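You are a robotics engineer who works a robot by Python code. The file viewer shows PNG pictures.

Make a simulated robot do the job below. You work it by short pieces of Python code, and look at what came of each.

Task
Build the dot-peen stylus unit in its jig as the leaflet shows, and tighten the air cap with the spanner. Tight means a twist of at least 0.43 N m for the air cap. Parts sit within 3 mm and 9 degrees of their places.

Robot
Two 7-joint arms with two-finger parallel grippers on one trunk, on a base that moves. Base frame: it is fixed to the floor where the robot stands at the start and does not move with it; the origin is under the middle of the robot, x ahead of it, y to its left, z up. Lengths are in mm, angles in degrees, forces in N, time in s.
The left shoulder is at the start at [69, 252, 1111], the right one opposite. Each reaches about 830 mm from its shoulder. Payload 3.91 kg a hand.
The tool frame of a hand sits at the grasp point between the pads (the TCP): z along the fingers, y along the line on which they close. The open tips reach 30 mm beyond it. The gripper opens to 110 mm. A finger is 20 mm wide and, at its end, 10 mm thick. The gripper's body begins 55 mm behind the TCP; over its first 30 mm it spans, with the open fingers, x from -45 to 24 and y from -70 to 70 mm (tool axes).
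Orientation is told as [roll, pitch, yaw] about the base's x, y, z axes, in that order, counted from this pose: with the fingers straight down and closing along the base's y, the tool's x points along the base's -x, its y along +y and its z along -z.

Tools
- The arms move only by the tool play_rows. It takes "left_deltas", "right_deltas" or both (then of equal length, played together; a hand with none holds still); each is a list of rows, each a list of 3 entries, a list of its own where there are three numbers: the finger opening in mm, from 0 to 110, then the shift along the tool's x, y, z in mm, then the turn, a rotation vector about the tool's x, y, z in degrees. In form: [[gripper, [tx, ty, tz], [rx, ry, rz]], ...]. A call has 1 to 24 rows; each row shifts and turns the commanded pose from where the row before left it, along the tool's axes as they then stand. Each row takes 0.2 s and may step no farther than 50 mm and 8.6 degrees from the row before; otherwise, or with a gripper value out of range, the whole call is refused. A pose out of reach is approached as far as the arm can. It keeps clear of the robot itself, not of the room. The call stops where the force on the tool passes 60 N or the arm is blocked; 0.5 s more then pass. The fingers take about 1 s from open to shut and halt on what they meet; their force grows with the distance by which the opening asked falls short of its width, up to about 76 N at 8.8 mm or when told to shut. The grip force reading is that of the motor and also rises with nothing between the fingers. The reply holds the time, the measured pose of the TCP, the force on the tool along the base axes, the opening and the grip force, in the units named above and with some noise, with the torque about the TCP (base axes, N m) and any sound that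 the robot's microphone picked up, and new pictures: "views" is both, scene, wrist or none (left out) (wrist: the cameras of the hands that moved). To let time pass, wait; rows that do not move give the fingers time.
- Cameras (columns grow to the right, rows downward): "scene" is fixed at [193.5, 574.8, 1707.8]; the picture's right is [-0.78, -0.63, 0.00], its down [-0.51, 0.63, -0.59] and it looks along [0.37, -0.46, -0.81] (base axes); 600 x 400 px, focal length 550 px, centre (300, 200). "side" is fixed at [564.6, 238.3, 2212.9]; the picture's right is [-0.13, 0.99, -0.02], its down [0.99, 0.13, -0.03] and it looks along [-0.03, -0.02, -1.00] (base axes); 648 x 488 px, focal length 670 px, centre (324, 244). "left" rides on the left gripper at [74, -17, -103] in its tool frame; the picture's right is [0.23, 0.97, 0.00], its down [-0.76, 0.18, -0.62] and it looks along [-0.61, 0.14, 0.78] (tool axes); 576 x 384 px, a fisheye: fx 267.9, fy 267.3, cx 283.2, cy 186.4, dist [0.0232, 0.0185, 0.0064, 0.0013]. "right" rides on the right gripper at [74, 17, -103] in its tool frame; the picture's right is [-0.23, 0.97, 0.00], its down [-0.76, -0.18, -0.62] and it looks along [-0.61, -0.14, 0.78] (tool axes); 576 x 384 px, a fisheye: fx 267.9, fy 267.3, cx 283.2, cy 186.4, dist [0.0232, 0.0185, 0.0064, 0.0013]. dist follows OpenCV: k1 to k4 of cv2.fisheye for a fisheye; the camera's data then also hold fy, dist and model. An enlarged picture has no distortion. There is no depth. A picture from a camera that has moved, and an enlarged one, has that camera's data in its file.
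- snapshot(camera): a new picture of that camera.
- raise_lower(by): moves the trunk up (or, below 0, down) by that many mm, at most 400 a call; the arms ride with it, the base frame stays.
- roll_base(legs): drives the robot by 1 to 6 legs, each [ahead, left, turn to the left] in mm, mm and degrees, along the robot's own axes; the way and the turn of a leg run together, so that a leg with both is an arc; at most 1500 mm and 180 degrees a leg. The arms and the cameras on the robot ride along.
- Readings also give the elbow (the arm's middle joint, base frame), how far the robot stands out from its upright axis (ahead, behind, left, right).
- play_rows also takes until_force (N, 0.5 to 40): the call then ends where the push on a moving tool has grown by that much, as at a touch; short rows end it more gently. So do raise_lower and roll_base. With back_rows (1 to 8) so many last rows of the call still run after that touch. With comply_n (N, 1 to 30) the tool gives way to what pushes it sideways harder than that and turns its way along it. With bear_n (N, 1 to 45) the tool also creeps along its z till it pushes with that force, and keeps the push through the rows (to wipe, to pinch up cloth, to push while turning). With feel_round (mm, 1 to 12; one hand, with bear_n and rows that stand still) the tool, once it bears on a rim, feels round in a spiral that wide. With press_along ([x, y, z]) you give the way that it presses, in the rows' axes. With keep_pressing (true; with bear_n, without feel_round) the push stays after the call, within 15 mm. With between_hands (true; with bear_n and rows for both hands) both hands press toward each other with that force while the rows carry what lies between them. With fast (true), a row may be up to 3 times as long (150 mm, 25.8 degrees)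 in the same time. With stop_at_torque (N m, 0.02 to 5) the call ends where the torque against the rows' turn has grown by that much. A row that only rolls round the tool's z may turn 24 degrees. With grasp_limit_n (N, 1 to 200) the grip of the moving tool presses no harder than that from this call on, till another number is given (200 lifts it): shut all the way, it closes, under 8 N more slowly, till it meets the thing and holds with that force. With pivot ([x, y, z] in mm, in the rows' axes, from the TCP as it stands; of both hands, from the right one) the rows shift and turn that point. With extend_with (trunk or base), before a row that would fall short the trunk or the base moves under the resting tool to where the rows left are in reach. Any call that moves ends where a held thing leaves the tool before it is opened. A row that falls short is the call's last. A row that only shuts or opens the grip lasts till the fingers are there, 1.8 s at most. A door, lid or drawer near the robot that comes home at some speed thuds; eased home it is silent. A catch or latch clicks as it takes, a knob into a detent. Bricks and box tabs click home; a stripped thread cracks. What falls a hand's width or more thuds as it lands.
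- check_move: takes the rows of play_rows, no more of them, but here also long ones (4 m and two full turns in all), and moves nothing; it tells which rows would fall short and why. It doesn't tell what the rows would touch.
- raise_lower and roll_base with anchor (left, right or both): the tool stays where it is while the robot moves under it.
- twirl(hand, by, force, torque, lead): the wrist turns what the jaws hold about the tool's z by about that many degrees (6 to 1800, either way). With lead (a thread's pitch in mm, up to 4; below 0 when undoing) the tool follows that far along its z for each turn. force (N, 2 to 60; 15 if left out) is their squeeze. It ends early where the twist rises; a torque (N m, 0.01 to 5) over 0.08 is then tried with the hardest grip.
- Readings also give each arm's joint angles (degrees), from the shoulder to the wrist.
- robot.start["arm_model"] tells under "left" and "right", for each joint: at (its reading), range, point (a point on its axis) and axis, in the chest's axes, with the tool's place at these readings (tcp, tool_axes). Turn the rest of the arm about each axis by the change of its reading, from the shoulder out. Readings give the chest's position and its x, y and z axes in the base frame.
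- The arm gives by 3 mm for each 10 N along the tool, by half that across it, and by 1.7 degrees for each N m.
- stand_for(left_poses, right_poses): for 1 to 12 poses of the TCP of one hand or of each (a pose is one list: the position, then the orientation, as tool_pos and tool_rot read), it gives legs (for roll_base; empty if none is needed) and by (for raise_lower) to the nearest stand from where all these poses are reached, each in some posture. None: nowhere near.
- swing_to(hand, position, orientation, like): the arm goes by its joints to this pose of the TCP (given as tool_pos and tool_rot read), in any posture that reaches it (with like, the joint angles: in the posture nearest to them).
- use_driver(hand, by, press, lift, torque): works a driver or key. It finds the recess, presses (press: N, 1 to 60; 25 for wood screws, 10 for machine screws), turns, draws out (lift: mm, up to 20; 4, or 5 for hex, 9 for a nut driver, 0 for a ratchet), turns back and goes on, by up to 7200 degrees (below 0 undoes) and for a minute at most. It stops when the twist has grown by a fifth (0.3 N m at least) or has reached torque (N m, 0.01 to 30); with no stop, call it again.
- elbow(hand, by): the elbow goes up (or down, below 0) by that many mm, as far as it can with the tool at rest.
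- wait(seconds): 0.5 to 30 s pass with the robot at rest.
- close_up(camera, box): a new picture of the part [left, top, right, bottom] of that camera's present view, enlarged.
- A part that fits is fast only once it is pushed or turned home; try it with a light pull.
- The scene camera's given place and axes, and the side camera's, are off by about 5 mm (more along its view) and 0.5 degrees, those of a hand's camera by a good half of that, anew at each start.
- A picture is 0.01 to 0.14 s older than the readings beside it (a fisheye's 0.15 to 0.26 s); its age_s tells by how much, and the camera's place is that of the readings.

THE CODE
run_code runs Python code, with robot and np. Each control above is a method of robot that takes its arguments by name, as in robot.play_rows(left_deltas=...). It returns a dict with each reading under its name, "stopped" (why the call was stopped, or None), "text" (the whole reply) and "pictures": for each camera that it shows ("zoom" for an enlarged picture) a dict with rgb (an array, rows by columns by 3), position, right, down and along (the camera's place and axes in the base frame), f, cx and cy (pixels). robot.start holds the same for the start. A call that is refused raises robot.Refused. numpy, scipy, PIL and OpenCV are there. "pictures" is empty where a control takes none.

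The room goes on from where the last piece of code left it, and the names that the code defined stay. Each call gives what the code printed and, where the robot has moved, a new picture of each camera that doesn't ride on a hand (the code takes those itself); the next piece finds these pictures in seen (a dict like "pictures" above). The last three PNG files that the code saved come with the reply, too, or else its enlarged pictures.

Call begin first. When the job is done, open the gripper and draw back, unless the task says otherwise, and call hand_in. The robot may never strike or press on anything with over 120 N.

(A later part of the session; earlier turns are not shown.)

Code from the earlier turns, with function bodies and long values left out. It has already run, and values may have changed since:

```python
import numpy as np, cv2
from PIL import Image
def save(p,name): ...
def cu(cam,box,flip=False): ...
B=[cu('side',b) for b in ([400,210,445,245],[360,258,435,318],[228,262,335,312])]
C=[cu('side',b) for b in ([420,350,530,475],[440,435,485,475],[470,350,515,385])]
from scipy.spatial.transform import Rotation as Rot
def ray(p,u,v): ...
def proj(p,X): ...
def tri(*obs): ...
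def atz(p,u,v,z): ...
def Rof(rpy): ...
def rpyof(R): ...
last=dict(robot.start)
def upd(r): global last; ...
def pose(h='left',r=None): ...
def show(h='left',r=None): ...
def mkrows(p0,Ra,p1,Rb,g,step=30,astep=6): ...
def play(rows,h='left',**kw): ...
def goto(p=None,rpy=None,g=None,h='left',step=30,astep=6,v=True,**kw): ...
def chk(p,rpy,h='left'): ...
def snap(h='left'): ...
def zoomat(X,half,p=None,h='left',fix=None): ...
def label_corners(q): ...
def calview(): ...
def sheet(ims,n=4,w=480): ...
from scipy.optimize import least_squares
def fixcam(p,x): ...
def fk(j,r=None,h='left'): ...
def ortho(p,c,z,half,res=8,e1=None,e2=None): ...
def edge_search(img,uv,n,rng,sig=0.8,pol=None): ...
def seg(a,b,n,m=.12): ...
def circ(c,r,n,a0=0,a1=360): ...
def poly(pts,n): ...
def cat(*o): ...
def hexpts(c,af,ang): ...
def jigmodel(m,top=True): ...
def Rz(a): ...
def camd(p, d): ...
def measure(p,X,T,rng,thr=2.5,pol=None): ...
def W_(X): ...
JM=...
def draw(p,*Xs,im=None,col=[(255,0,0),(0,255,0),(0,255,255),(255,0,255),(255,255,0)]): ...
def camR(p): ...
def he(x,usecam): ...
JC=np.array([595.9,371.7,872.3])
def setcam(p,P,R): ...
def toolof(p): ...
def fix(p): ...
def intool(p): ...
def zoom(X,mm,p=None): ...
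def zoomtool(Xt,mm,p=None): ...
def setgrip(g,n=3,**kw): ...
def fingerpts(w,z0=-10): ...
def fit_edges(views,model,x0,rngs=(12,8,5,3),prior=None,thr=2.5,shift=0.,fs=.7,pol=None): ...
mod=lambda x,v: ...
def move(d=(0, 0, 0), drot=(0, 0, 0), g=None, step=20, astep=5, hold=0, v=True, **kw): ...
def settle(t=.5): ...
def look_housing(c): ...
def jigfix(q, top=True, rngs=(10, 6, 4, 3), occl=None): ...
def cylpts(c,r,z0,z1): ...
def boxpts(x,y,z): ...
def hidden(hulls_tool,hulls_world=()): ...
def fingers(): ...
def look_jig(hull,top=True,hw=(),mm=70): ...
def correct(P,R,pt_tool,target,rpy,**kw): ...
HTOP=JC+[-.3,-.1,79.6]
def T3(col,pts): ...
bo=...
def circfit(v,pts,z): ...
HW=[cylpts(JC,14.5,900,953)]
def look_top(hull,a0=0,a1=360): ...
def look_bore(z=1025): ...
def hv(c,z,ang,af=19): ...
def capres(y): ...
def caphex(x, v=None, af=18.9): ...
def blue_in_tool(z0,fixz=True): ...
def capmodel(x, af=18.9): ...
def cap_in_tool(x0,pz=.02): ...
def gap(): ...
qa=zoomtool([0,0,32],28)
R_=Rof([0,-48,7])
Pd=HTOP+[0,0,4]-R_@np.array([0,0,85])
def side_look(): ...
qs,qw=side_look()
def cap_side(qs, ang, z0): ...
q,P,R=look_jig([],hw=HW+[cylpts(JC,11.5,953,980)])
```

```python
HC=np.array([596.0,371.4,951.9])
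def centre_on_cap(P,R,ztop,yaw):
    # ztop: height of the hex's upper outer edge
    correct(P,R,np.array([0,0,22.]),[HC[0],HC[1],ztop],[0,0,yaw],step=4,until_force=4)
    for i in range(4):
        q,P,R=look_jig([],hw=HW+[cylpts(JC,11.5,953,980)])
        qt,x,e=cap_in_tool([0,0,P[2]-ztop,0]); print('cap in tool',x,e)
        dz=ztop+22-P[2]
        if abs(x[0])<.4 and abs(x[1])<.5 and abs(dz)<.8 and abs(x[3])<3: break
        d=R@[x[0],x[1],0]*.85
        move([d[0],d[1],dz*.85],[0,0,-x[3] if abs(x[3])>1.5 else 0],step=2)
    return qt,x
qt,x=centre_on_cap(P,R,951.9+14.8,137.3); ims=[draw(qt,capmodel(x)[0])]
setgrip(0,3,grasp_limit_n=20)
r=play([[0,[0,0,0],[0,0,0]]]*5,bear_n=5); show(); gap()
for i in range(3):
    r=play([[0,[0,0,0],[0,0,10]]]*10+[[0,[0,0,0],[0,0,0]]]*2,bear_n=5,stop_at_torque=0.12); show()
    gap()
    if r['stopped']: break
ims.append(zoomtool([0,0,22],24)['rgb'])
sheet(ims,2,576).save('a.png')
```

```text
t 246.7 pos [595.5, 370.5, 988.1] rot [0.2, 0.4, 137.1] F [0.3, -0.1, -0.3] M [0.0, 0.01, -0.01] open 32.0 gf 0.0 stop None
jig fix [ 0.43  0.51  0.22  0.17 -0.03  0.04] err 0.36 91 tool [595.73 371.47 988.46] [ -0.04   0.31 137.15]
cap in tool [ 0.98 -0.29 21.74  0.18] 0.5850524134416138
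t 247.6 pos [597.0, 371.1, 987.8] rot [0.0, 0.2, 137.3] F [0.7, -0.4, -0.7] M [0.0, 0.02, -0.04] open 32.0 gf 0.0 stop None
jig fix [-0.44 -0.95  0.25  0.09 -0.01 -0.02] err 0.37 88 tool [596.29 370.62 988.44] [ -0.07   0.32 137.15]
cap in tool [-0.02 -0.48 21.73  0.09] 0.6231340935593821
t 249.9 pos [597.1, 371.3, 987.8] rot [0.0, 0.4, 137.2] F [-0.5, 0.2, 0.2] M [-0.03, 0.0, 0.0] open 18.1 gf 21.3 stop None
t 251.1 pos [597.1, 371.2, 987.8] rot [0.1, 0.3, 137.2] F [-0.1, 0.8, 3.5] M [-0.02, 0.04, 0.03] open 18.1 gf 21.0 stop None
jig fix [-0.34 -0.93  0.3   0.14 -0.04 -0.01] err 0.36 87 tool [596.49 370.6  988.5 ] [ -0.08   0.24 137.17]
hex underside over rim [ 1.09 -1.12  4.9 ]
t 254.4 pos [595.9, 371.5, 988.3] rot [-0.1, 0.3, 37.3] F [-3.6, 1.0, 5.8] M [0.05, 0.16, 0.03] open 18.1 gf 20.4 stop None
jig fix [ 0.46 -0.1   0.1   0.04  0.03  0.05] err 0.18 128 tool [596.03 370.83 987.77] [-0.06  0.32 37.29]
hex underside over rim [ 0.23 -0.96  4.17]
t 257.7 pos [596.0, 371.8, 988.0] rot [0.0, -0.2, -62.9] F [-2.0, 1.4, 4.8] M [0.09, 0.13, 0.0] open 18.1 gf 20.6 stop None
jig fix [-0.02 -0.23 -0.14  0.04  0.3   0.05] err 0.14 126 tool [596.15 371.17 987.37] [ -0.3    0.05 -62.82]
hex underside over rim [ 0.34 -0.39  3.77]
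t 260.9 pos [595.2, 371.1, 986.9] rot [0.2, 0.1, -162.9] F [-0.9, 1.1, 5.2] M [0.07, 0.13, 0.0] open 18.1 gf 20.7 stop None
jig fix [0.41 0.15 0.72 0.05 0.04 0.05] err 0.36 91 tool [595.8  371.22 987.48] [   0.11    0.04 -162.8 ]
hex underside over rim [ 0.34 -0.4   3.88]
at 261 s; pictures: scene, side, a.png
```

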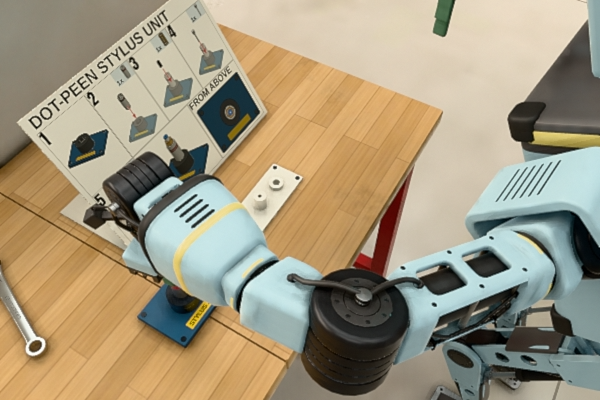

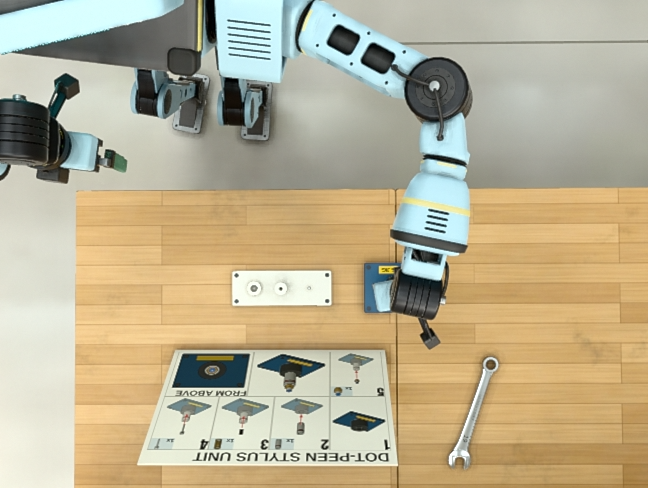

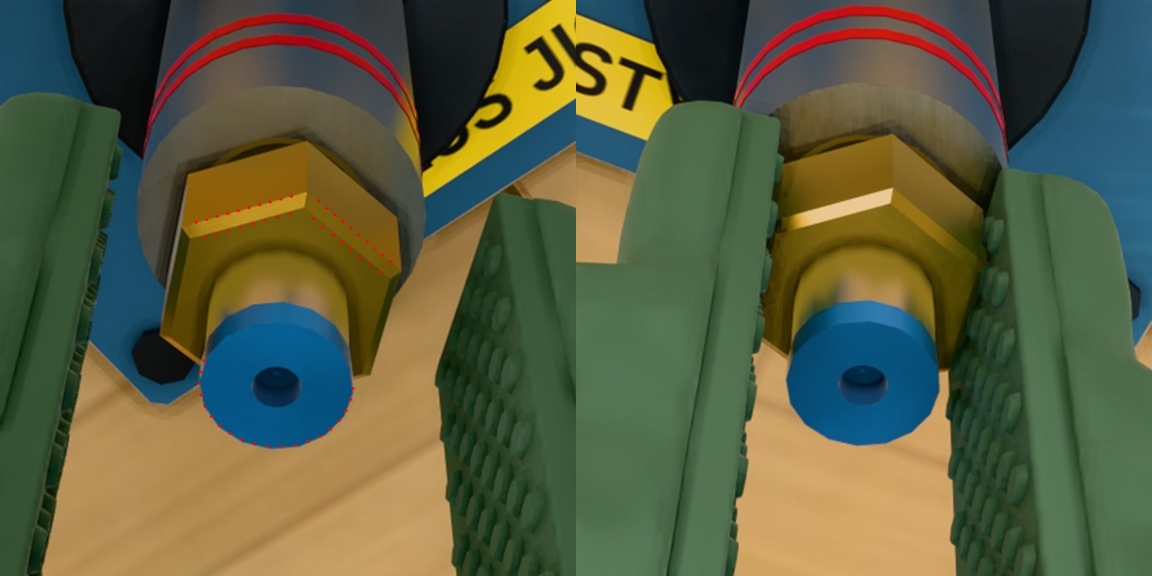

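```python
def rewind(ztop,by=300):
    move([0,0,1.0],step=1,v=False)
    setgrip(32,3)
    y=last['left_tool_rot'][2]
    n=int(np.ceil(by/15))
    play([[32,[0,0,-1.5/n],[0,0,-by/n]]]*n); show()
    q,P,R=look_jig([],hw=HW+[cylpts(JC,11.5,953,980)])
    return centre_on_cap(P,R,ztop,(y+by+180)%360-180)
def stroke(n,per=10,lim=14,tq=.1):
    setgrip(0,3,grasp_limit_n=lim)
    r=play([[0,[0,0,0],[0,0,0]]]*4,bear_n=4); show(); gap()
    for i in range(n):
        r=play([[0,[0,0,0],[0,0,per]]]*int(round(100/per))+[[0,[0,0,0],[0,0,0]]]*2,bear_n=4,stop_at_torque=tq); show()
        gap()
        if r['stopped']: break
    return r
qt,x=rewind(951.9+13.4); ims=[draw(qt,capmodel(x)[0])]
r=stroke(3,per=6.25)
ims.append(zoomtool([0,0,22],24)['rgb'])
sheet(ims,2,576).save('a.png')
```

```text
t 263.3 pos [595.3, 371.0, 986.9] rot [0.2, 0.0, -162.7] F [-0.3, 0.5, 1.1] M [0.01, -0.02, 0.02] open 31.9 gf 0.0 stop None
t 267.7 pos [596.4, 369.7, 987.1] rot [0.1, 0.2, 137.4] F [-0.6, -0.2, 0.1] M [-0.04, 0.03, -0.03] open 31.9 gf 0.1 stop None
jig fix [ 0.61  0.86  0.23  0.17 -0.07 -0.01] err 0.34 91 tool [596.66 370.82 987.48] [ -0.08   0.07 137.31]
t 268.8 pos [596.1, 371.5, 987.5] rot [0.1, 0.2, 137.1] F [-0.1, 1.0, 0.0] M [-0.02, 0.0, -0.03] open 31.9 gf 0.1 stop None
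jig fix [-0.55 -0.29  0.47  0.12 -0.04  0.05] err 0.39 87 tool [595.85 371.72 987.47] [ -0.07   0.17 137.21]
cap in tool [ 0.67 -0.07 22.13  0.16] 1.048738923519147
t 269.9 pos [597.3, 372.0, 985.7] rot [0.1, 0.2, 137.1] F [-1.0, -0.2, 0.5] M [-0.04, -0.02, -0.01] open 31.9 gf 0.0 stop None
jig fix [-0.24 -0.17  1.16  0.13 -0.08  0.07] err 0.36 90 tool [596.56 370.87 987.48] [ -0.09   0.13 137.2 ]
cap in tool [-0.39 -0.24 22.15  0.07] 1.0562330125981267
t 272.4 pos [597.4, 372.1, 985.7] rot [0.1, 0.2, 137.1] F [0.2, 0.3, -0.1] M [-0.05, 0.0, -0.01] open 18.3 gf 18.8 stop None
t 273.4 pos [597.5, 372.0, 985.7] rot [0.1, 0.1, 137.1] F [-0.2, 1.2, 3.6] M [-0.01, 0.1, -0.03] open 18.3 gf 18.8 stop None
jig fix [-0.18 -0.15  1.14  0.13 -0.09  0.06] err 0.38 89 tool [596.66 370.78 987.48] [ -0.11   0.07 137.19]
hex underside over rim [ 1.2  -0.86  3.88]
t 277.7 pos [596.1, 370.9, 987.6] rot [-0.1, 0.6, 37.2] F [-3.3, -0.2, 4.5] M [0.03, 0.14, 0.01] open 18.3 gf 18.8 stop None
jig fix [-0.02  0.14 -0.41  0.1   0.03  0.05] err 0.16 126 tool [596.34 371.   986.84] [ 0.05  0.54 37.22]
hex underside over rim [ 0.4  -0.82  3.24]
t 282.0 pos [596.1, 370.6, 987.3] rot [-0.1, 0.1, -62.4] F [-1.7, 2.6, 3.6] M [0.12, 0.14, 0.0] open 18.3 gf 19.0 stop None
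jig fix [ 0.07 -0.24 -0.81 -0.03  0.32  0.04] err 0.16 126 tool [596.35 370.75 986.53] [ -0.37   0.29 -62.37]
hex underside over rim [ 0.45 -0.72  2.93]
t 286.4 pos [597.0, 370.4, 985.9] rot [0.0, -0.4, -162.6] F [-0.7, 1.5, 4.1] M [0.1, 0.13, 0.03] open 18.3 gf 18.5 stop None
jig fix [ 0.29  0.69  0.56  0.07 -0.02  0.05] err 0.46 89 tool [596.36 371.39 986.56] [  -0.14   -0.33 -162.59]
hex underside over rim [ 0.66 -0.16  2.96]
at 287 s; pictures: scene, side, a.png
```

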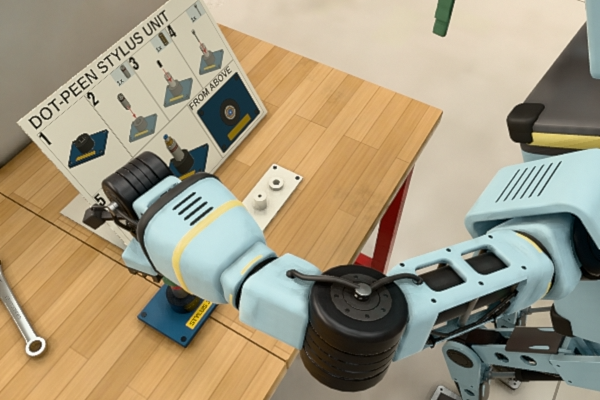

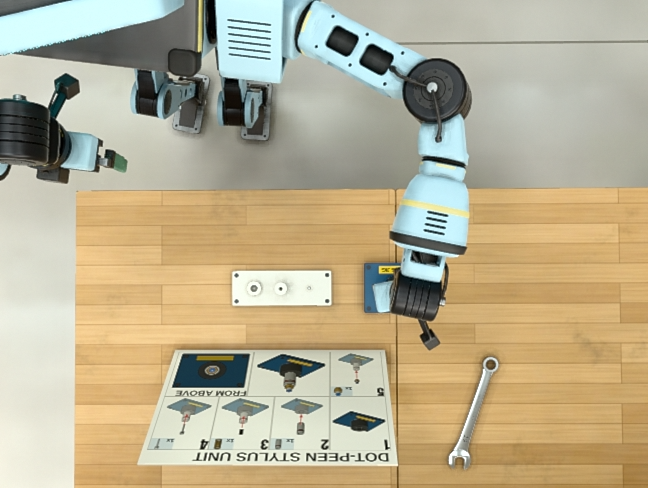

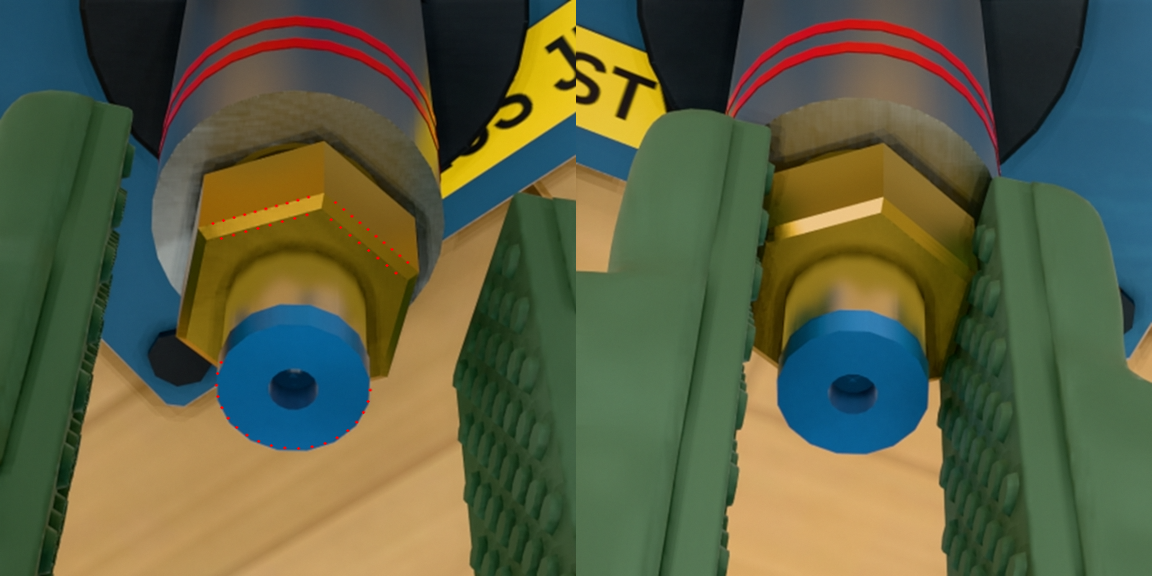

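```python
qt,x=rewind(951.9+12.6); ims=[draw(qt,capmodel(x)[0])]
r=stroke(3,per=5)
ims.append(zoomtool([0,0,22],24)['rgb'])
sheet(ims,2,576).save('a.png')
```

```text
t 288.2 pos [596.7, 372.0, 984.9] rot [0.3, -0.2, -162.6] F [0.2, 0.5, 1.3] M [-0.03, 0.01, -0.01] open 32.0 gf 0.0 stop None
t 292.8 pos [595.9, 371.3, 987.0] rot [0.3, 0.1, 137.3] F [-0.3, 0.7, 0.3] M [0.01, -0.02, -0.03] open 32.0 gf 0.0 stop None
jig fix [ 0.64  0.26 -0.11  0.2  -0.1   0.07] err 0.36 92 tool [596.26 370.99 986.96] [  0.01   0.02 137.36]
t 293.8 pos [596.9, 371.0, 985.5] rot [0.3, 0.1, 137.3] F [-0.3, 0.1, -0.4] M [0.03, 0.03, -0.01] open 32.0 gf 0.0 stop None
jig fix [-0.39 -0.25  0.    0.17 -0.07  0.02] err 0.38 87 tool [596.3  371.02 985.94] [  0.06   0.02 137.32]
cap in tool [ 0.05 -0.37 21.42 -0.05] 0.6473842302010213
t 296.1 pos [596.9, 371.0, 985.4] rot [0.3, 0.1, 137.3] F [0.7, 0.7, -0.5] M [0.01, -0.01, -0.02] open 18.2 gf 10.2 stop None
t 297.1 pos [597.0, 371.0, 985.4] rot [0.2, 0.1, 137.3] F [0.8, 1.0, 4.2] M [0.0, 0.01, 0.03] open 18.2 gf 10.2 stop None
jig fix [-0.46 -0.28  0.02  0.12 -0.07  0.03] err 0.41 85 tool [596.43 371.19 985.95] [  0.01   0.04 137.33]
hex underside over rim [ 0.91 -0.5   2.35]
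t 302.2 pos [596.0, 370.9, 985.5] rot [0.1, 0.1, 37.2] F [-0.6, 1.1, 4.8] M [0.08, -0.04, 0.06] open 18.2 gf 10.4 stop None
jig fix [-0.19  0.25  0.2   0.05  0.08 -0.02] err 0.16 125 tool [595.88 370.75 985.1 ] [ 0.12  0.12 37.17]
hex underside over rim [ 0.1  -0.9   1.51]
t 307.4 pos [597.0, 372.1, 985.0] rot [-0.1, 0.0, -62.8] F [0.6, 2.7, 4.9] M [0.1, 0.0, 0.03] open 18.3 gf 10.3 stop None
jig fix [-0.94 -0.73  0.3  -0.    0.33 -0.02] err 0.15 123 tool [596.11 371.29 984.55] [ -0.35   0.13 -62.78]
hex underside over rim [ 0.25 -0.25  0.95]
t 312.6 pos [597.5, 371.8, 984.5] rot [0.1, 0.0, -162.9] F [0.9, 2.0, 5.2] M [0.06, 0.05, 0.0] open 18.3 gf 10.4 stop None
jig fix [-0.4   0.    0.24  0.09  0.01  0.05] err 0.42 87 tool [596.09 371.37 984.78] [  -0.11   -0.03 -162.9 ]
hex underside over rim [ 0.55 -0.15  1.18]
at 313 s; pictures: scene, side, a.png
```

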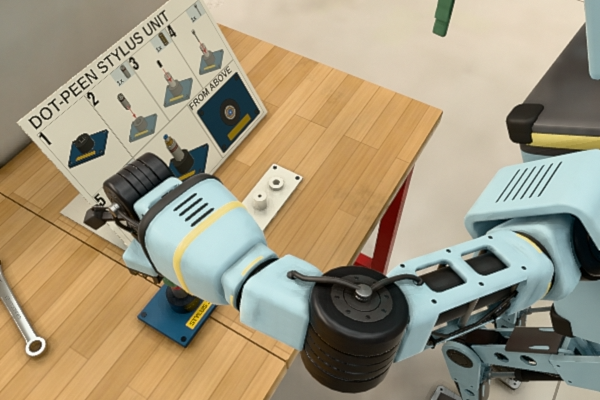

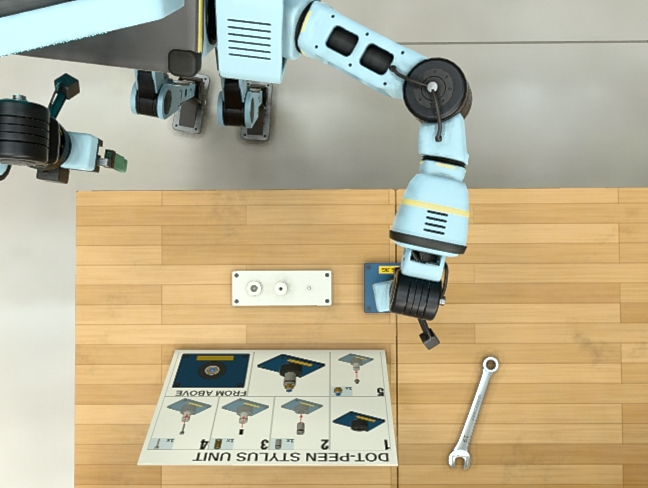

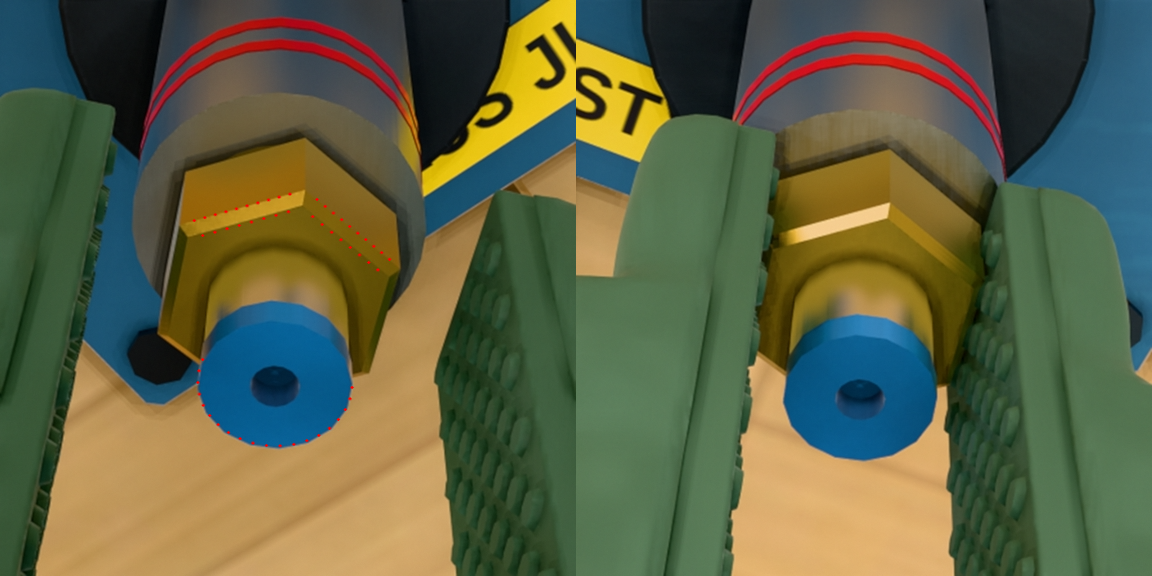

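```python
qt,x=rewind(951.9+11.8); ims=[draw(qt,capmodel(x)[0])]
r=stroke(3,per=4.6,lim=12,tq=.09)
ims.append(zoomtool([0,0,22],24)['rgb'])
sheet(ims,2,576).save('a.png')
```

```text
t 314.5 pos [597.1, 371.7, 983.2] rot [0.1, 0.0, -162.9] F [-0.2, -0.1, -0.2] M [-0.02, -0.02, 0.03] open 32.2 gf 0.1 stop None
t 318.9 pos [596.9, 371.0, 983.9] rot [0.3, 0.1, 137.6] F [-0.1, 0.9, 0.3] M [0.01, -0.02, -0.01] open 32.2 gf 0.0 stop None
jig fix [-0.31  0.68  1.04  0.24 -0.04  0.  ] err 0.37 90 tool [596.02 371.29 985.33] [ -0.03   0.02 137.31]
t 319.9 pos [595.9, 371.5, 986.2] rot [0.2, 0.2, 137.4] F [-0.4, -0.1, 0.0] M [0.0, -0.01, -0.01] open 32.2 gf 0.1 stop None
jig fix [ 0.66 -0.01  0.5   0.18 -0.17  0.03] err 0.35 92 tool [596.02 371.34 986.43] [  0.     0.06 137.25]
cap in tool [ 0.47 -0.29 22.71  0.04] 0.5800349291106304
t 320.8 pos [596.0, 370.5, 985.0] rot [0.3, 0.1, 137.2] F [0.6, 0.1, 0.0] M [0.04, -0.01, -0.01] open 32.2 gf 0.0 stop None
jig fix [ 0.14  0.77 -0.06  0.18 -0.11  0.01] err 0.40 90 tool [595.97 371.32 985.34] [ -0.01   0.05 137.24]
cap in tool [ 0.49 -0.31 21.63  0.03] 0.6092104835600107
t 321.7 pos [596.5, 371.1, 984.7] rot [0.3, 0.0, 137.4] F [-0.7, 0.7, 0.4] M [0.0, -0.02, 0.02] open 32.2 gf 0.0 stop None
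jig fix [-0.08 -0.2   1.09  0.14 -0.05  0.01] err 0.35 86 tool [597.38 371.14 985.38] [ -0.01   0.04 137.23]
cap in tool [-0.63  0.54 21.66  0.07] 0.7036441113589492
t 322.7 pos [596.3, 371.4, 984.9] rot [0.2, 0.1, 137.2] F [0.1, 0.1, -0.6] M [0.02, -0.02, -0.01] open 32.2 gf 0.0 stop None
jig fix [-0.09  0.49  0.42  0.18 -0.06  0.01] err 0.39 90 tool [596.01 371.28 985.34] [  0.     0.05 137.24]
cap in tool [ 0.41 -0.33 21.62 -0.1 ] 0.5768760927288306
t 323.6 pos [597.2, 371.3, 986.7] rot [0.2, 0.0, 137.2] F [-1.3, -0.3, 1.3] M [0.0, 0.01, 0.01] open 32.2 gf 0.0 stop None
t 325.4 pos [597.1, 371.1, 986.7] rot [0.2, 0.0, 137.2] F [0.7, -0.5, 0.5] M [-0.01, 0.01, -0.02] open 18.4 gf 7.4 stop None
t 326.4 pos [596.9, 371.6, 985.8] rot [0.1, 0.1, 137.2] F [-0.9, -0.6, 3.9] M [-0.01, 0.02, -0.02] open 18.4 gf 7.6 stop None
jig fix [ 0.05 -0.02  0.3   0.13 -0.04  0.02] err 0.41 89 tool [596.47 371.33 986.32] [ -0.08   0.05 137.24]
hex underside over rim [ 0.99 -0.32  2.72]
t 331.9 pos [596.9, 370.7, 985.8] rot [-0.2, 0.1, 36.0] F [-1.0, -0.5, 3.9] M [0.0, 0.01, 0.05] open 18.4 gf 7.7 stop None
jig fix [ 0.09 -0.39 -0.    0.07  0.12 -0.01] err 0.17 128 tool [596.44 371.13 985.24] [-0.01  0.08 36.  ]
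hex underside over rim [ 0.73 -0.56  1.64]
t 337.4 pos [596.1, 370.3, 984.5] rot [0.0, 0.0, -65.0] F [-1.5, 1.3, 3.1] M [0.04, 0.08, 0.03] open 18.4 gf 7.0 stop None
jig fix [ 0.1   0.76  0.22  0.02  0.17 -0.  ] err 0.15 128 tool [596.41 371.16 984.3 ] [ -0.21   0.02 -65.02]
hex underside over rim [ 0.65 -0.39  0.7 ]
t 342.6 pos [596.6, 370.7, 983.1] rot [0.0, -0.3, -153.6] F [-0.5, 0.6, -0.2] M [-0.01, 0.03, -0.01] open 18.4 gf 7.2 stop stopped in row 21 (left hand): the torque grew by the amount asked; the commanded pose is now the measured one
jig fix [-0.14  0.15  0.83 -0.03  0.01 -0.02] err 0.38 83 tool [596.17 371.79 983.76] [  -0.01   -0.18 -153.82]
hex underside over rim [0.57 0.2  0.16]
at 343 s; pictures: scene, side, a.png
```

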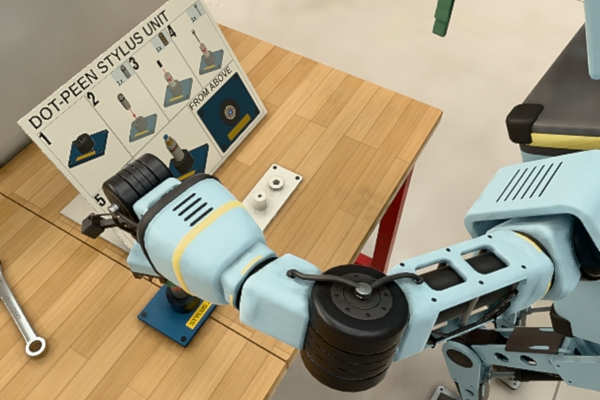

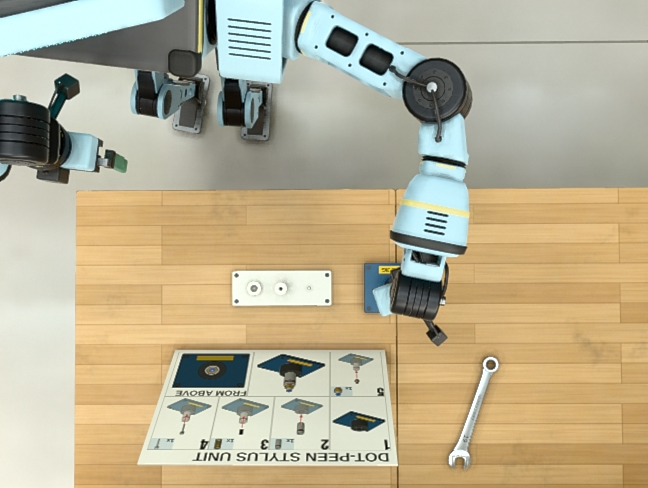

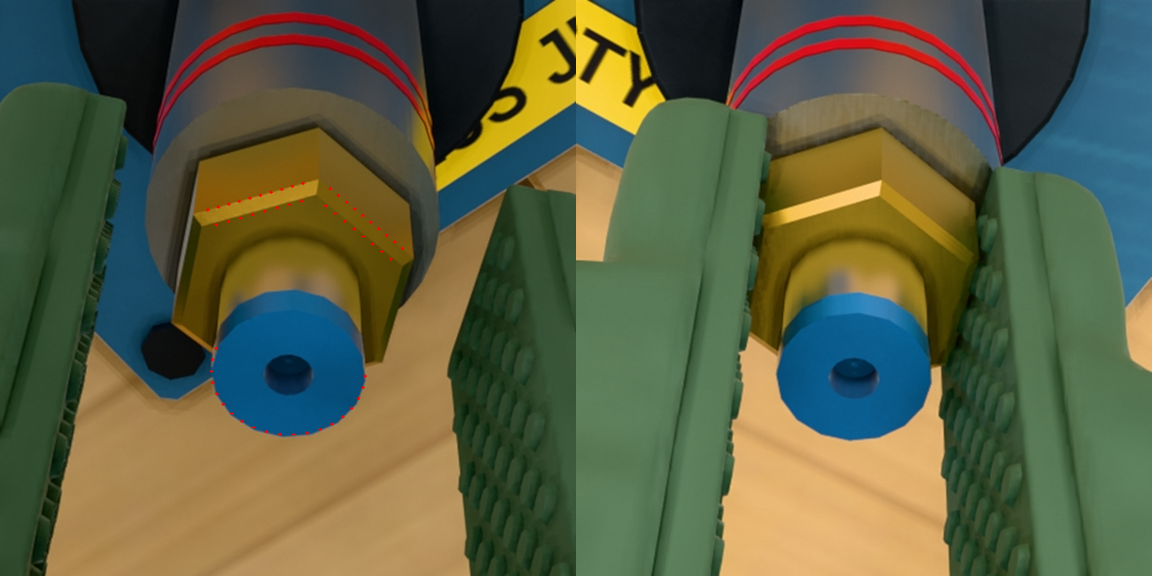

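```python
def mom(n=4):
    M=[];F=[]
    for i in range(n):
        r=settle(); M.append(r['left_moment']); F.append(r['left_mean force'])
    return np.mean(F,0),np.mean(M,0)
print(mom())
for i in range(6):
    play([[0,[0,0,0],[0,0,1.5]]]); F,M=mom(3); print(last['left_tool_rot'],last['left_opening'],F,M)
    if M[2]>.09: break
save(zoomtool([0,0,22],24),'a.png')
```

```text
(array([-0.31,  0.54, -0.14]), array([0.02, 0.01, 0.01]))
[0.0, -0.2, -155.2] 18.7 [-0.36  0.32  0.29] [0.03 0.   0.1 ]
at 347 s; pictures: scene, side, a.png
```

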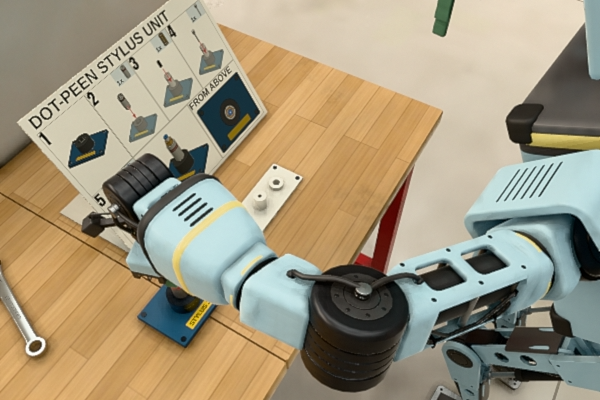

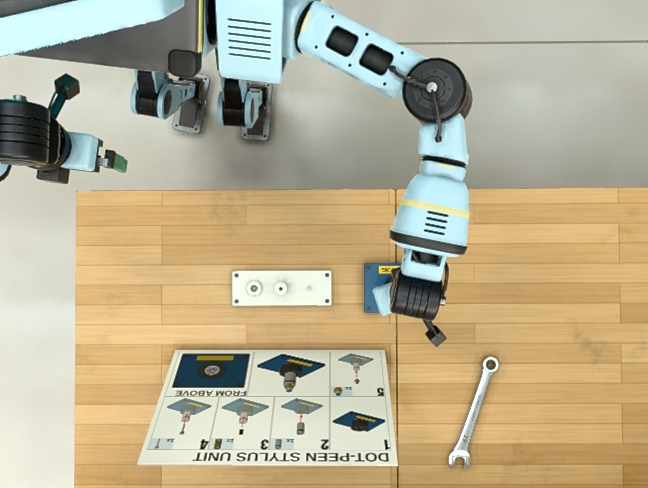

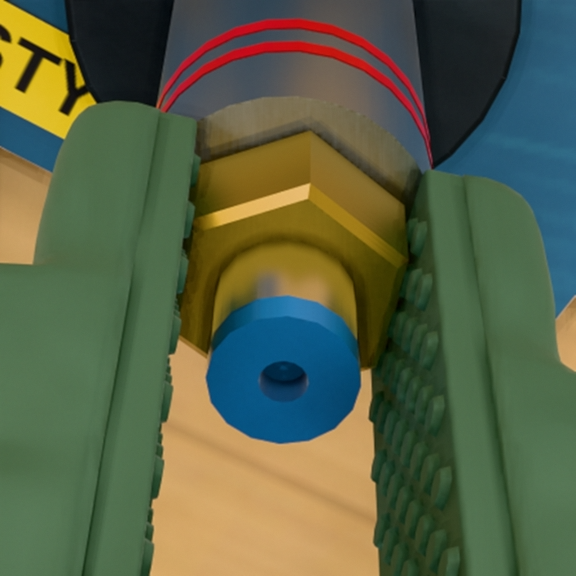

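```python
play([[0,[0,0,0],[0,0,-1.5]]])
setgrip(34,3)
move([0,0,45],step=12)
goto([HTOP[0],HTOP[1],1030],[0,0,7],astep=8,g=70)
qs,qw=side_look()
im=cap_side(qs,26.3,10.8)
goto([525,363,1040],[0,-48,7]); goto([580,400,1040],[0,0,7])
sheet([qs['rgb'],im],2,576).save('a.png')
```

```text
t 348.5 pos [596.7, 370.6, 983.2] rot [0.0, -0.3, -153.8] F [0.0, 0.5, 0.4] M [-0.02, 0.01, 0.02] open 33.5 gf 0.1 stop None
t 349.8 pos [596.1, 371.5, 1027.8] rot [0.0, -0.2, -153.8] F [-0.1, 1.4, -0.5] M [-0.01, 0.02, -0.03] open 33.5 gf 0.1 stop None
t 354.3 pos [597.1, 371.0, 1030.5] rot [-0.1, 0.0, 7.1] F [-1.1, 0.4, -0.2] M [-0.03, 0.0, 0.01] open 69.5 gf 0.0 stop None
t 356.6 pos [524.4, 363.9, 1029.7] rot [-0.1, -48.1, 7.1] F [-1.1, -0.1, 0.2] M [0.0, 0.03, 0.0] open 69.5 gf 0.0 stop None
t 357.7 pos [519.8, 361.2, 984.6] rot [0.1, -47.9, 6.8] F [-0.5, 0.1, -0.6] M [0.01, -0.03, -0.02] open 69.5 gf 0.1 stop None
Traceback (most recent call last):
  File "code57", line 7, in <module>
    im=cap_side(qs,26.3,10.8)
  File "code51", line 21, in cap_side
    xc,_,e2=fit_edges([qs],m2,np.r_[xh[:2],xh[2]+z0,ang],rngs=(10,6,3),thr=2,prior=[.1,3,3,10])
            ~~~~~~~~~^^^^^^^^^^^^^^^^^^^^^^^^^^^^^^^^^^^^^^^^^^^^^^^^^^^^^^^^^^^^^^^^^^^^^^^^^^
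  File "code17", line 16, in fit_edges
    s_=least_squares(res,np.r_[x,sh.ravel()] if shift else x,loss='soft_l1',f_scale=fs,x_scale=1.)
  File "code17", line 12, in res
    o=[((proj(sv(v,d),model(y[:n],v)[0])-u)*nn).sum(1)*w for v,d,(u,nn,w) in zip(views,S_,ms)]
         ~~~~~~~~~~~~~~~~~~~~~~~~~~~~~~~^~
ValueError: operands could not be broadcast together with shapes (92,2) (82,2)
at 358 s; pictures: scene, side, 731_zoom.png, 733_zoom.png
```

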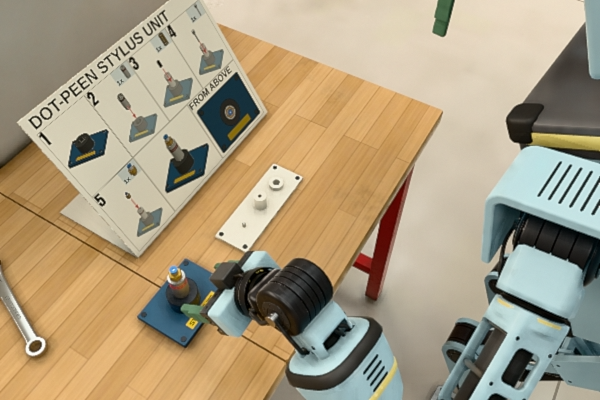

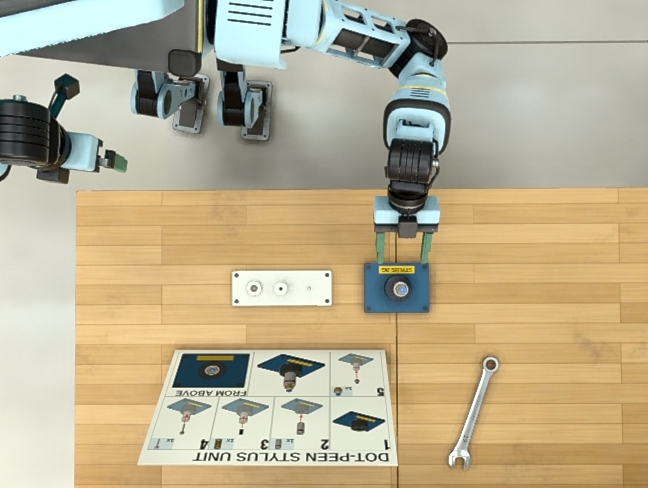

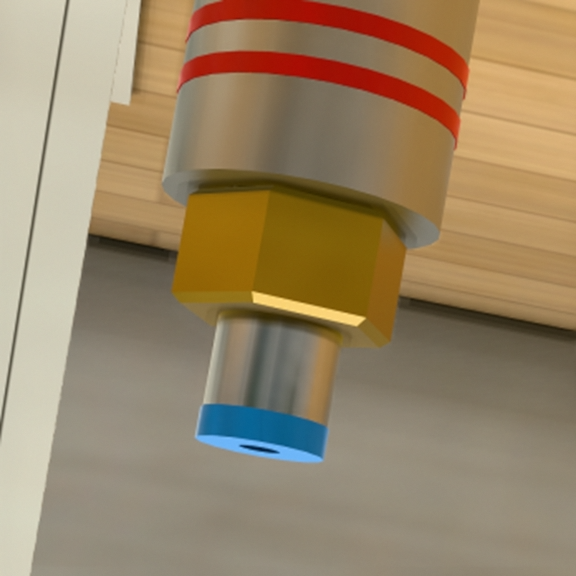

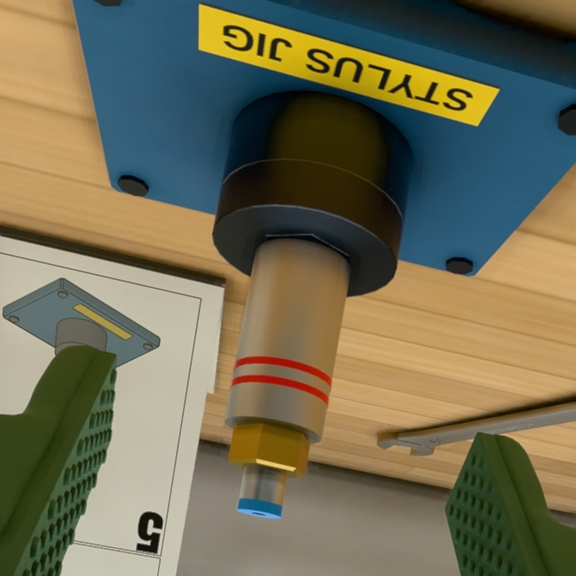

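```python
goto([525,363,1040],[0,-48,7]); goto([560,420,1040],[0,0,0])
# tie the overhead camera to the hand camera's frame by the jig and tray bolts
sidepts=[(B[1][1],(91,411),W_(np.array([41,-56,.8]))),(B[1][1],(89,76),W_(np.array([-41,-56,.8]))),(B[1][1],(548,409),W_(np.array([41,56,.8]))),(B[1][1],(546,74),W_(np.array([-41,56,.8]))),(B[2][1],(52,174),bo[0][0]),(B[2][1],(600,171),bo[1][0]),(B[2][1],(600,329),bo[2][0]),(B[2][1],(52,331),bo[3][0])]
def sfix(p,d=None):
    d=SD if d is None else d
    D=Rot.from_rotvec(np.radians(d[3:])).as_matrix(); o=dict(p); o['position']=np.array(p['position'])+d[:3]
    for k in('right','down','along'): o[k]=D@np.array(p[k])
    return o
f=least_squares(lambda d:np.r_[np.concatenate([(proj(sfix(p,d),X)[0]-uv)*1340/p['f'] for p,uv,X in sidepts]),d[:3]/[5,5,10]*.4,d[3:]/.5*.4],np.zeros(6)); SD=f.x; print(SD,f.fun)
sp0=cu('side',[420,350,530,475])
RING=atz(sfix(C[2][1]),301,205,870); print('ring',RING)
for n,uv in dict(tipL=(873-648,412),tipR=(1000-648,420),inL=(878-648,282),inR=(1003-648,292),throat=(938-648,260)).items(): print(n,atz(sfix(C[1][1]),*uv,868))
Image.fromarray(np.hstack([C[0][0],sp0[0]])).save('a.png')
print(robot.stand_for(left_poses=[[826,560,888,0,0,-10],[846,560,1010,0,0,-10],[596,477,985,0,0,-90]]))
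print(last['text'])
```

```text
t 359.0 pos [526.8, 362.4, 1038.5] rot [0.0, -47.8, 7.0] F [0.0, 0.1, 0.4] M [-0.01, -0.04, 0.01] open 69.5 gf 0.0 stop None
t 361.3 pos [559.0, 419.4, 1041.0] rot [-0.2, -0.1, -0.1] F [0.7, 0.2, 0.5] M [0.04, -0.01, 0.03] open 69.5 gf 0.1 stop None
[-0.55 -0.6   1.2   0.33  0.08 -0.53] [ 0.04 -0.32  0.18 -0.24  0.2  -0.01  0.13 -0.02  0.28 -0.08 -0.55  0.59 -0.37  0.38  0.09 -0.29 -0.04 -0.05  0.05  0.26  0.06 -0.42]
ring [725.88 574.76 870.  ]
tipL [938.99 526.12 868.  ]
tipR [937.79 546.72 868.  ]
inL [918.06 524.59 868.  ]
inR [917.22 544.92 868.  ]
throat [913.36 533.87 868.  ]
{'stopped': None, 'text': 'legs: [[225.0, 225.0, 0.0], [0.0, 0.0, -15.0]]\nby: 0.0', 'legs': [[225.0, 225.0, 0.0], [0.0, 0.0, -15.0]], 'by': 0.0, 'pictures': {}}
clock: 361.3
left_tool_pos: [559.0, 419.4, 1041.0]
left_tool_rot: [-0.2, -0.1, -0.1]
left_wrist_force: [0.7, 0.2, 0.5]
left_moment: [0.04, -0.01, 0.03]
left_opening: 69.5
left_gripper_force: 0.1
left_joint angles: [0.6, 114.3, 24.0, 75.0, 112.4, -89.1, -4.4]
left_elbow: [253.2, 371.0, 1223.0]
right_tool_pos: [455.4, -159.9, 1218.4]
right_tool_rot: [-0.1, -0.2, -0.1]
right_wrist_force: [-0.5, 0.4, 1.1]
right_moment: [0.01, 0.0, -0.02]
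right_opening: 110.1
right_gripper_force: 0.1
right_joint angles: [145.0, 4.5, -64.7, 88.0, -62.5, 115.5, -84.3]
right_elbow: [454.7, -432.2, 1262.2]
left joints allow a turn about the tool's z of: [170.0, -200.0]
trunk travel left (down, up): [-371.0, 143.0]
robot x, y, heading: [89.4, -178.0, -0.1]
stands out: [514.0, 301.0, 657.0, 321.0]
chest position: [142.6, -179.5, 1115.8]
chest axes: [[0.8724, 0.0, -0.4888], [-0.0001, 1.0, 0.0], [0.4888, 0.0, 0.8724]]
at 361 s; pictures: scene, side, a.png
```

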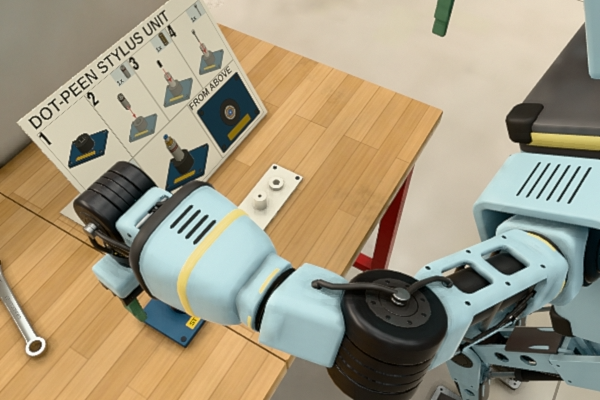

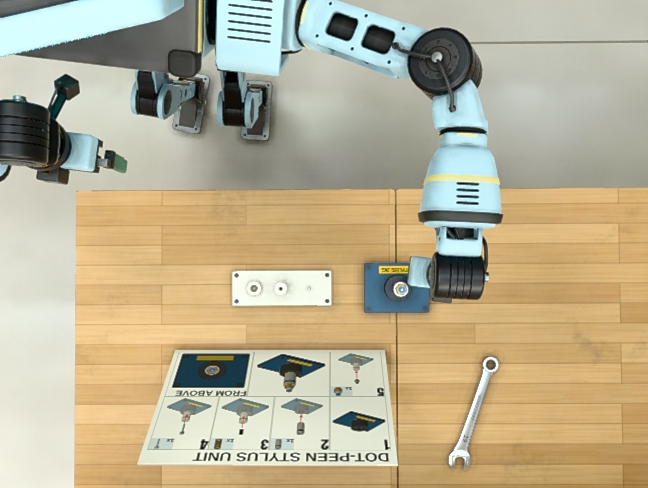

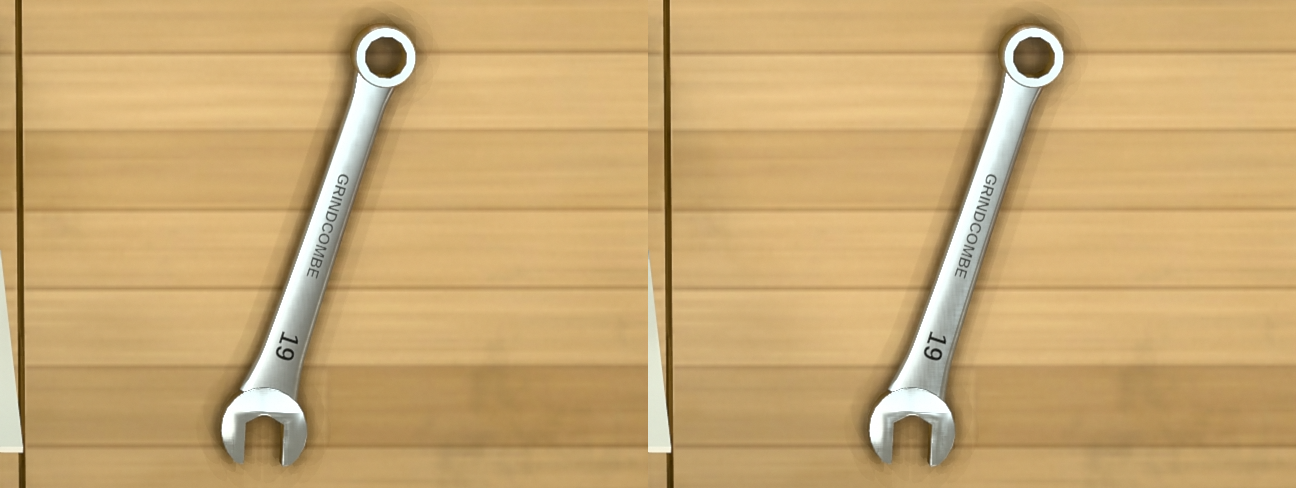

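```python
t=chk([400,-330,1200],[0,0,0],'right'); print(t)
if 'every row' in t: goto([400,-330,1200],[0,0,0],h='right')
goto([600,200,1070],[0,0,0])
r=upd(robot.roll_base(legs=[[0,390,0],[110,0,0]])); show(); print(r['robot x, y, heading'],r['stands out'])
for P_,o in [([828,554,888],[0,0,-11]),([870,548,1000],[0,0,-11]),([596,470,985],[0,0,-90]),([620,470,985],[0,0,-110]),([540,450,985],[0,0,-50])]: print(P_,chk(P_,o))
```

```text
right hand would fall short: row 1 (row 1: the arm would meet the robot's body; short by 105.0 mm and 0.0 degrees; the last pose is in reach with the trunk moved by 50.0 mm; with extend_with the robot looks for a place from which the rows are in reach)
t 363.3 pos [601.6, 199.5, 1068.0] rot [0.3, 0.0, 0.0] F [0.0, -0.7, -0.3] M [-0.03, 0.01, -0.06] open 69.5 gf 0.0 stop None
t 368.4 pos [713.2, 586.5, 1067.8] rot [0.2, -0.1, -0.1] F [0.4, -0.1, -0.4] M [-0.01, -0.01, -0.02] open 69.5 gf 0.1 stop None
[201.6, 208.4, 0.0] [561.0, 300.0, 566.0, 321.0]
[828, 554, 888] every row is in reach
[870, 548, 1000] left hand would fall short: row 1 (row 1: joint 2 at its end (1 is at the shoulder); short by 10.0 mm and 1.0 degrees; another posture of the arm reaches the last pose; with extend_with the robot looks for a place from which the rows are in reach)
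[596, 470, 985] every row is in reach
[620, 470, 985] every row is in reach
[540, 450, 985] every row is in reach
at 368 s; pictures: scene, side
```

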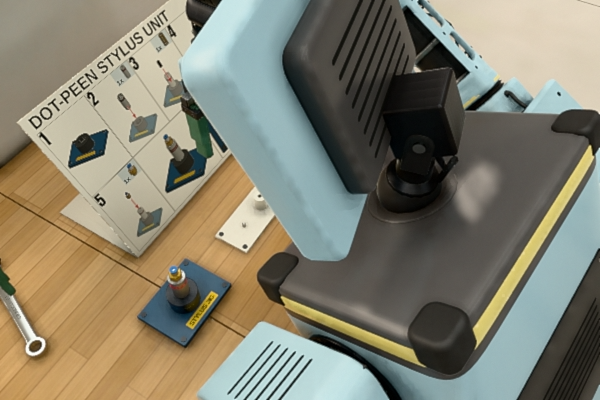

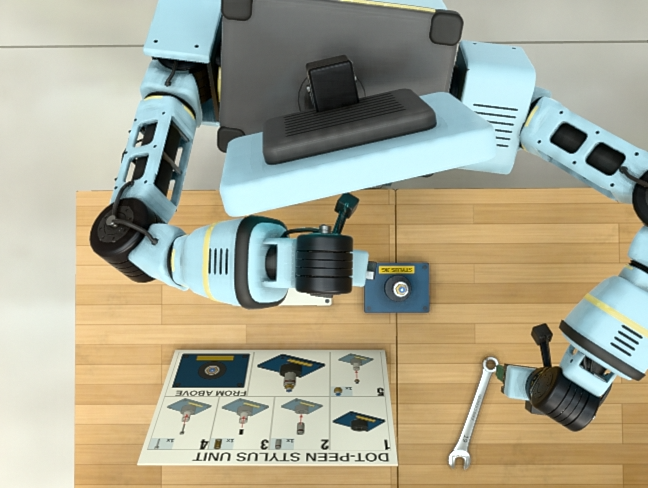

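```python
t=chk([580,140,1218],[0,0,0],'right'); print(t)
if 'every row' in t: goto([580,140,1218],[0,0,0],h='right')
SV=[]
for P_,o in [([775,565,985],[0,0,-11]),([835,553,975],[0,0,-11]),([815,590,975],[0,-20,-70])]:
    t=chk(P_,o); print(t)
    if 'every row' not in t: continue
    goto(P_,o,g=100); settle(); p=snap()
    SV.append([zoom(np.array(c,float),m,p) for c,m in(([726,575,866],30),([828,554,865],35),([922,535,865],32))]+[fix(p)])
sheet([q['rgb'] for t in SV for q in t],4,480).save('a.png')
```

```text
every row is in reach
t 369.7 pos [581.9, 140.5, 1217.9] rot [0.0, -0.2, -0.2] F [-0.1, -0.8, -0.4] M [0.03, -0.01, 0.01] open 110.1 gf 0.0 stop None
every row is in reach
t 371.0 pos [773.6, 565.4, 985.0] rot [0.0, 0.2, -10.9] F [-0.7, -0.3, 0.1] M [-0.01, -0.02, 0.02] open 99.4 gf 0.1 stop None
every row is in reach
t 372.6 pos [835.6, 553.3, 975.7] rot [0.0, -0.2, -11.5] F [-0.7, 0.1, 0.9] M [-0.01, 0.04, -0.01] open 99.4 gf 0.0 stop None
Traceback (most recent call last):
  File "code60", line 9, in <module>
    SV.append([zoom(np.array(c,float),m,p) for c,m in(([726,575,866],30),([828,554,865],35),([922,535,865],32))]+[fix(p)])
               ~~~~^^^^^^^^^^^^^^^^^^^^^^^
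  File "code12", line 17, in zoom
    return fix(zoomat(X,268*mm/d,p,fix=fix))
               ~~~~~~^^^^^^^^^^^^^^^^^^^^^^
  File "code7", line 10, in zoomat
    q=robot.close_up(camera=h,box=[float(b) for b in box])['pictures']['zoom']
      ~~~~~~~~~~~~~~^^^^^^^^^^^^^^^^^^^^^^^^^^^^^^^^^^^^^^
Refused: -3.721650703719945 is not a number from 0 to 384
at 373 s; pictures: scene, side, 755_zoom.png, 756_zoom.png, 757_zoom.png
```

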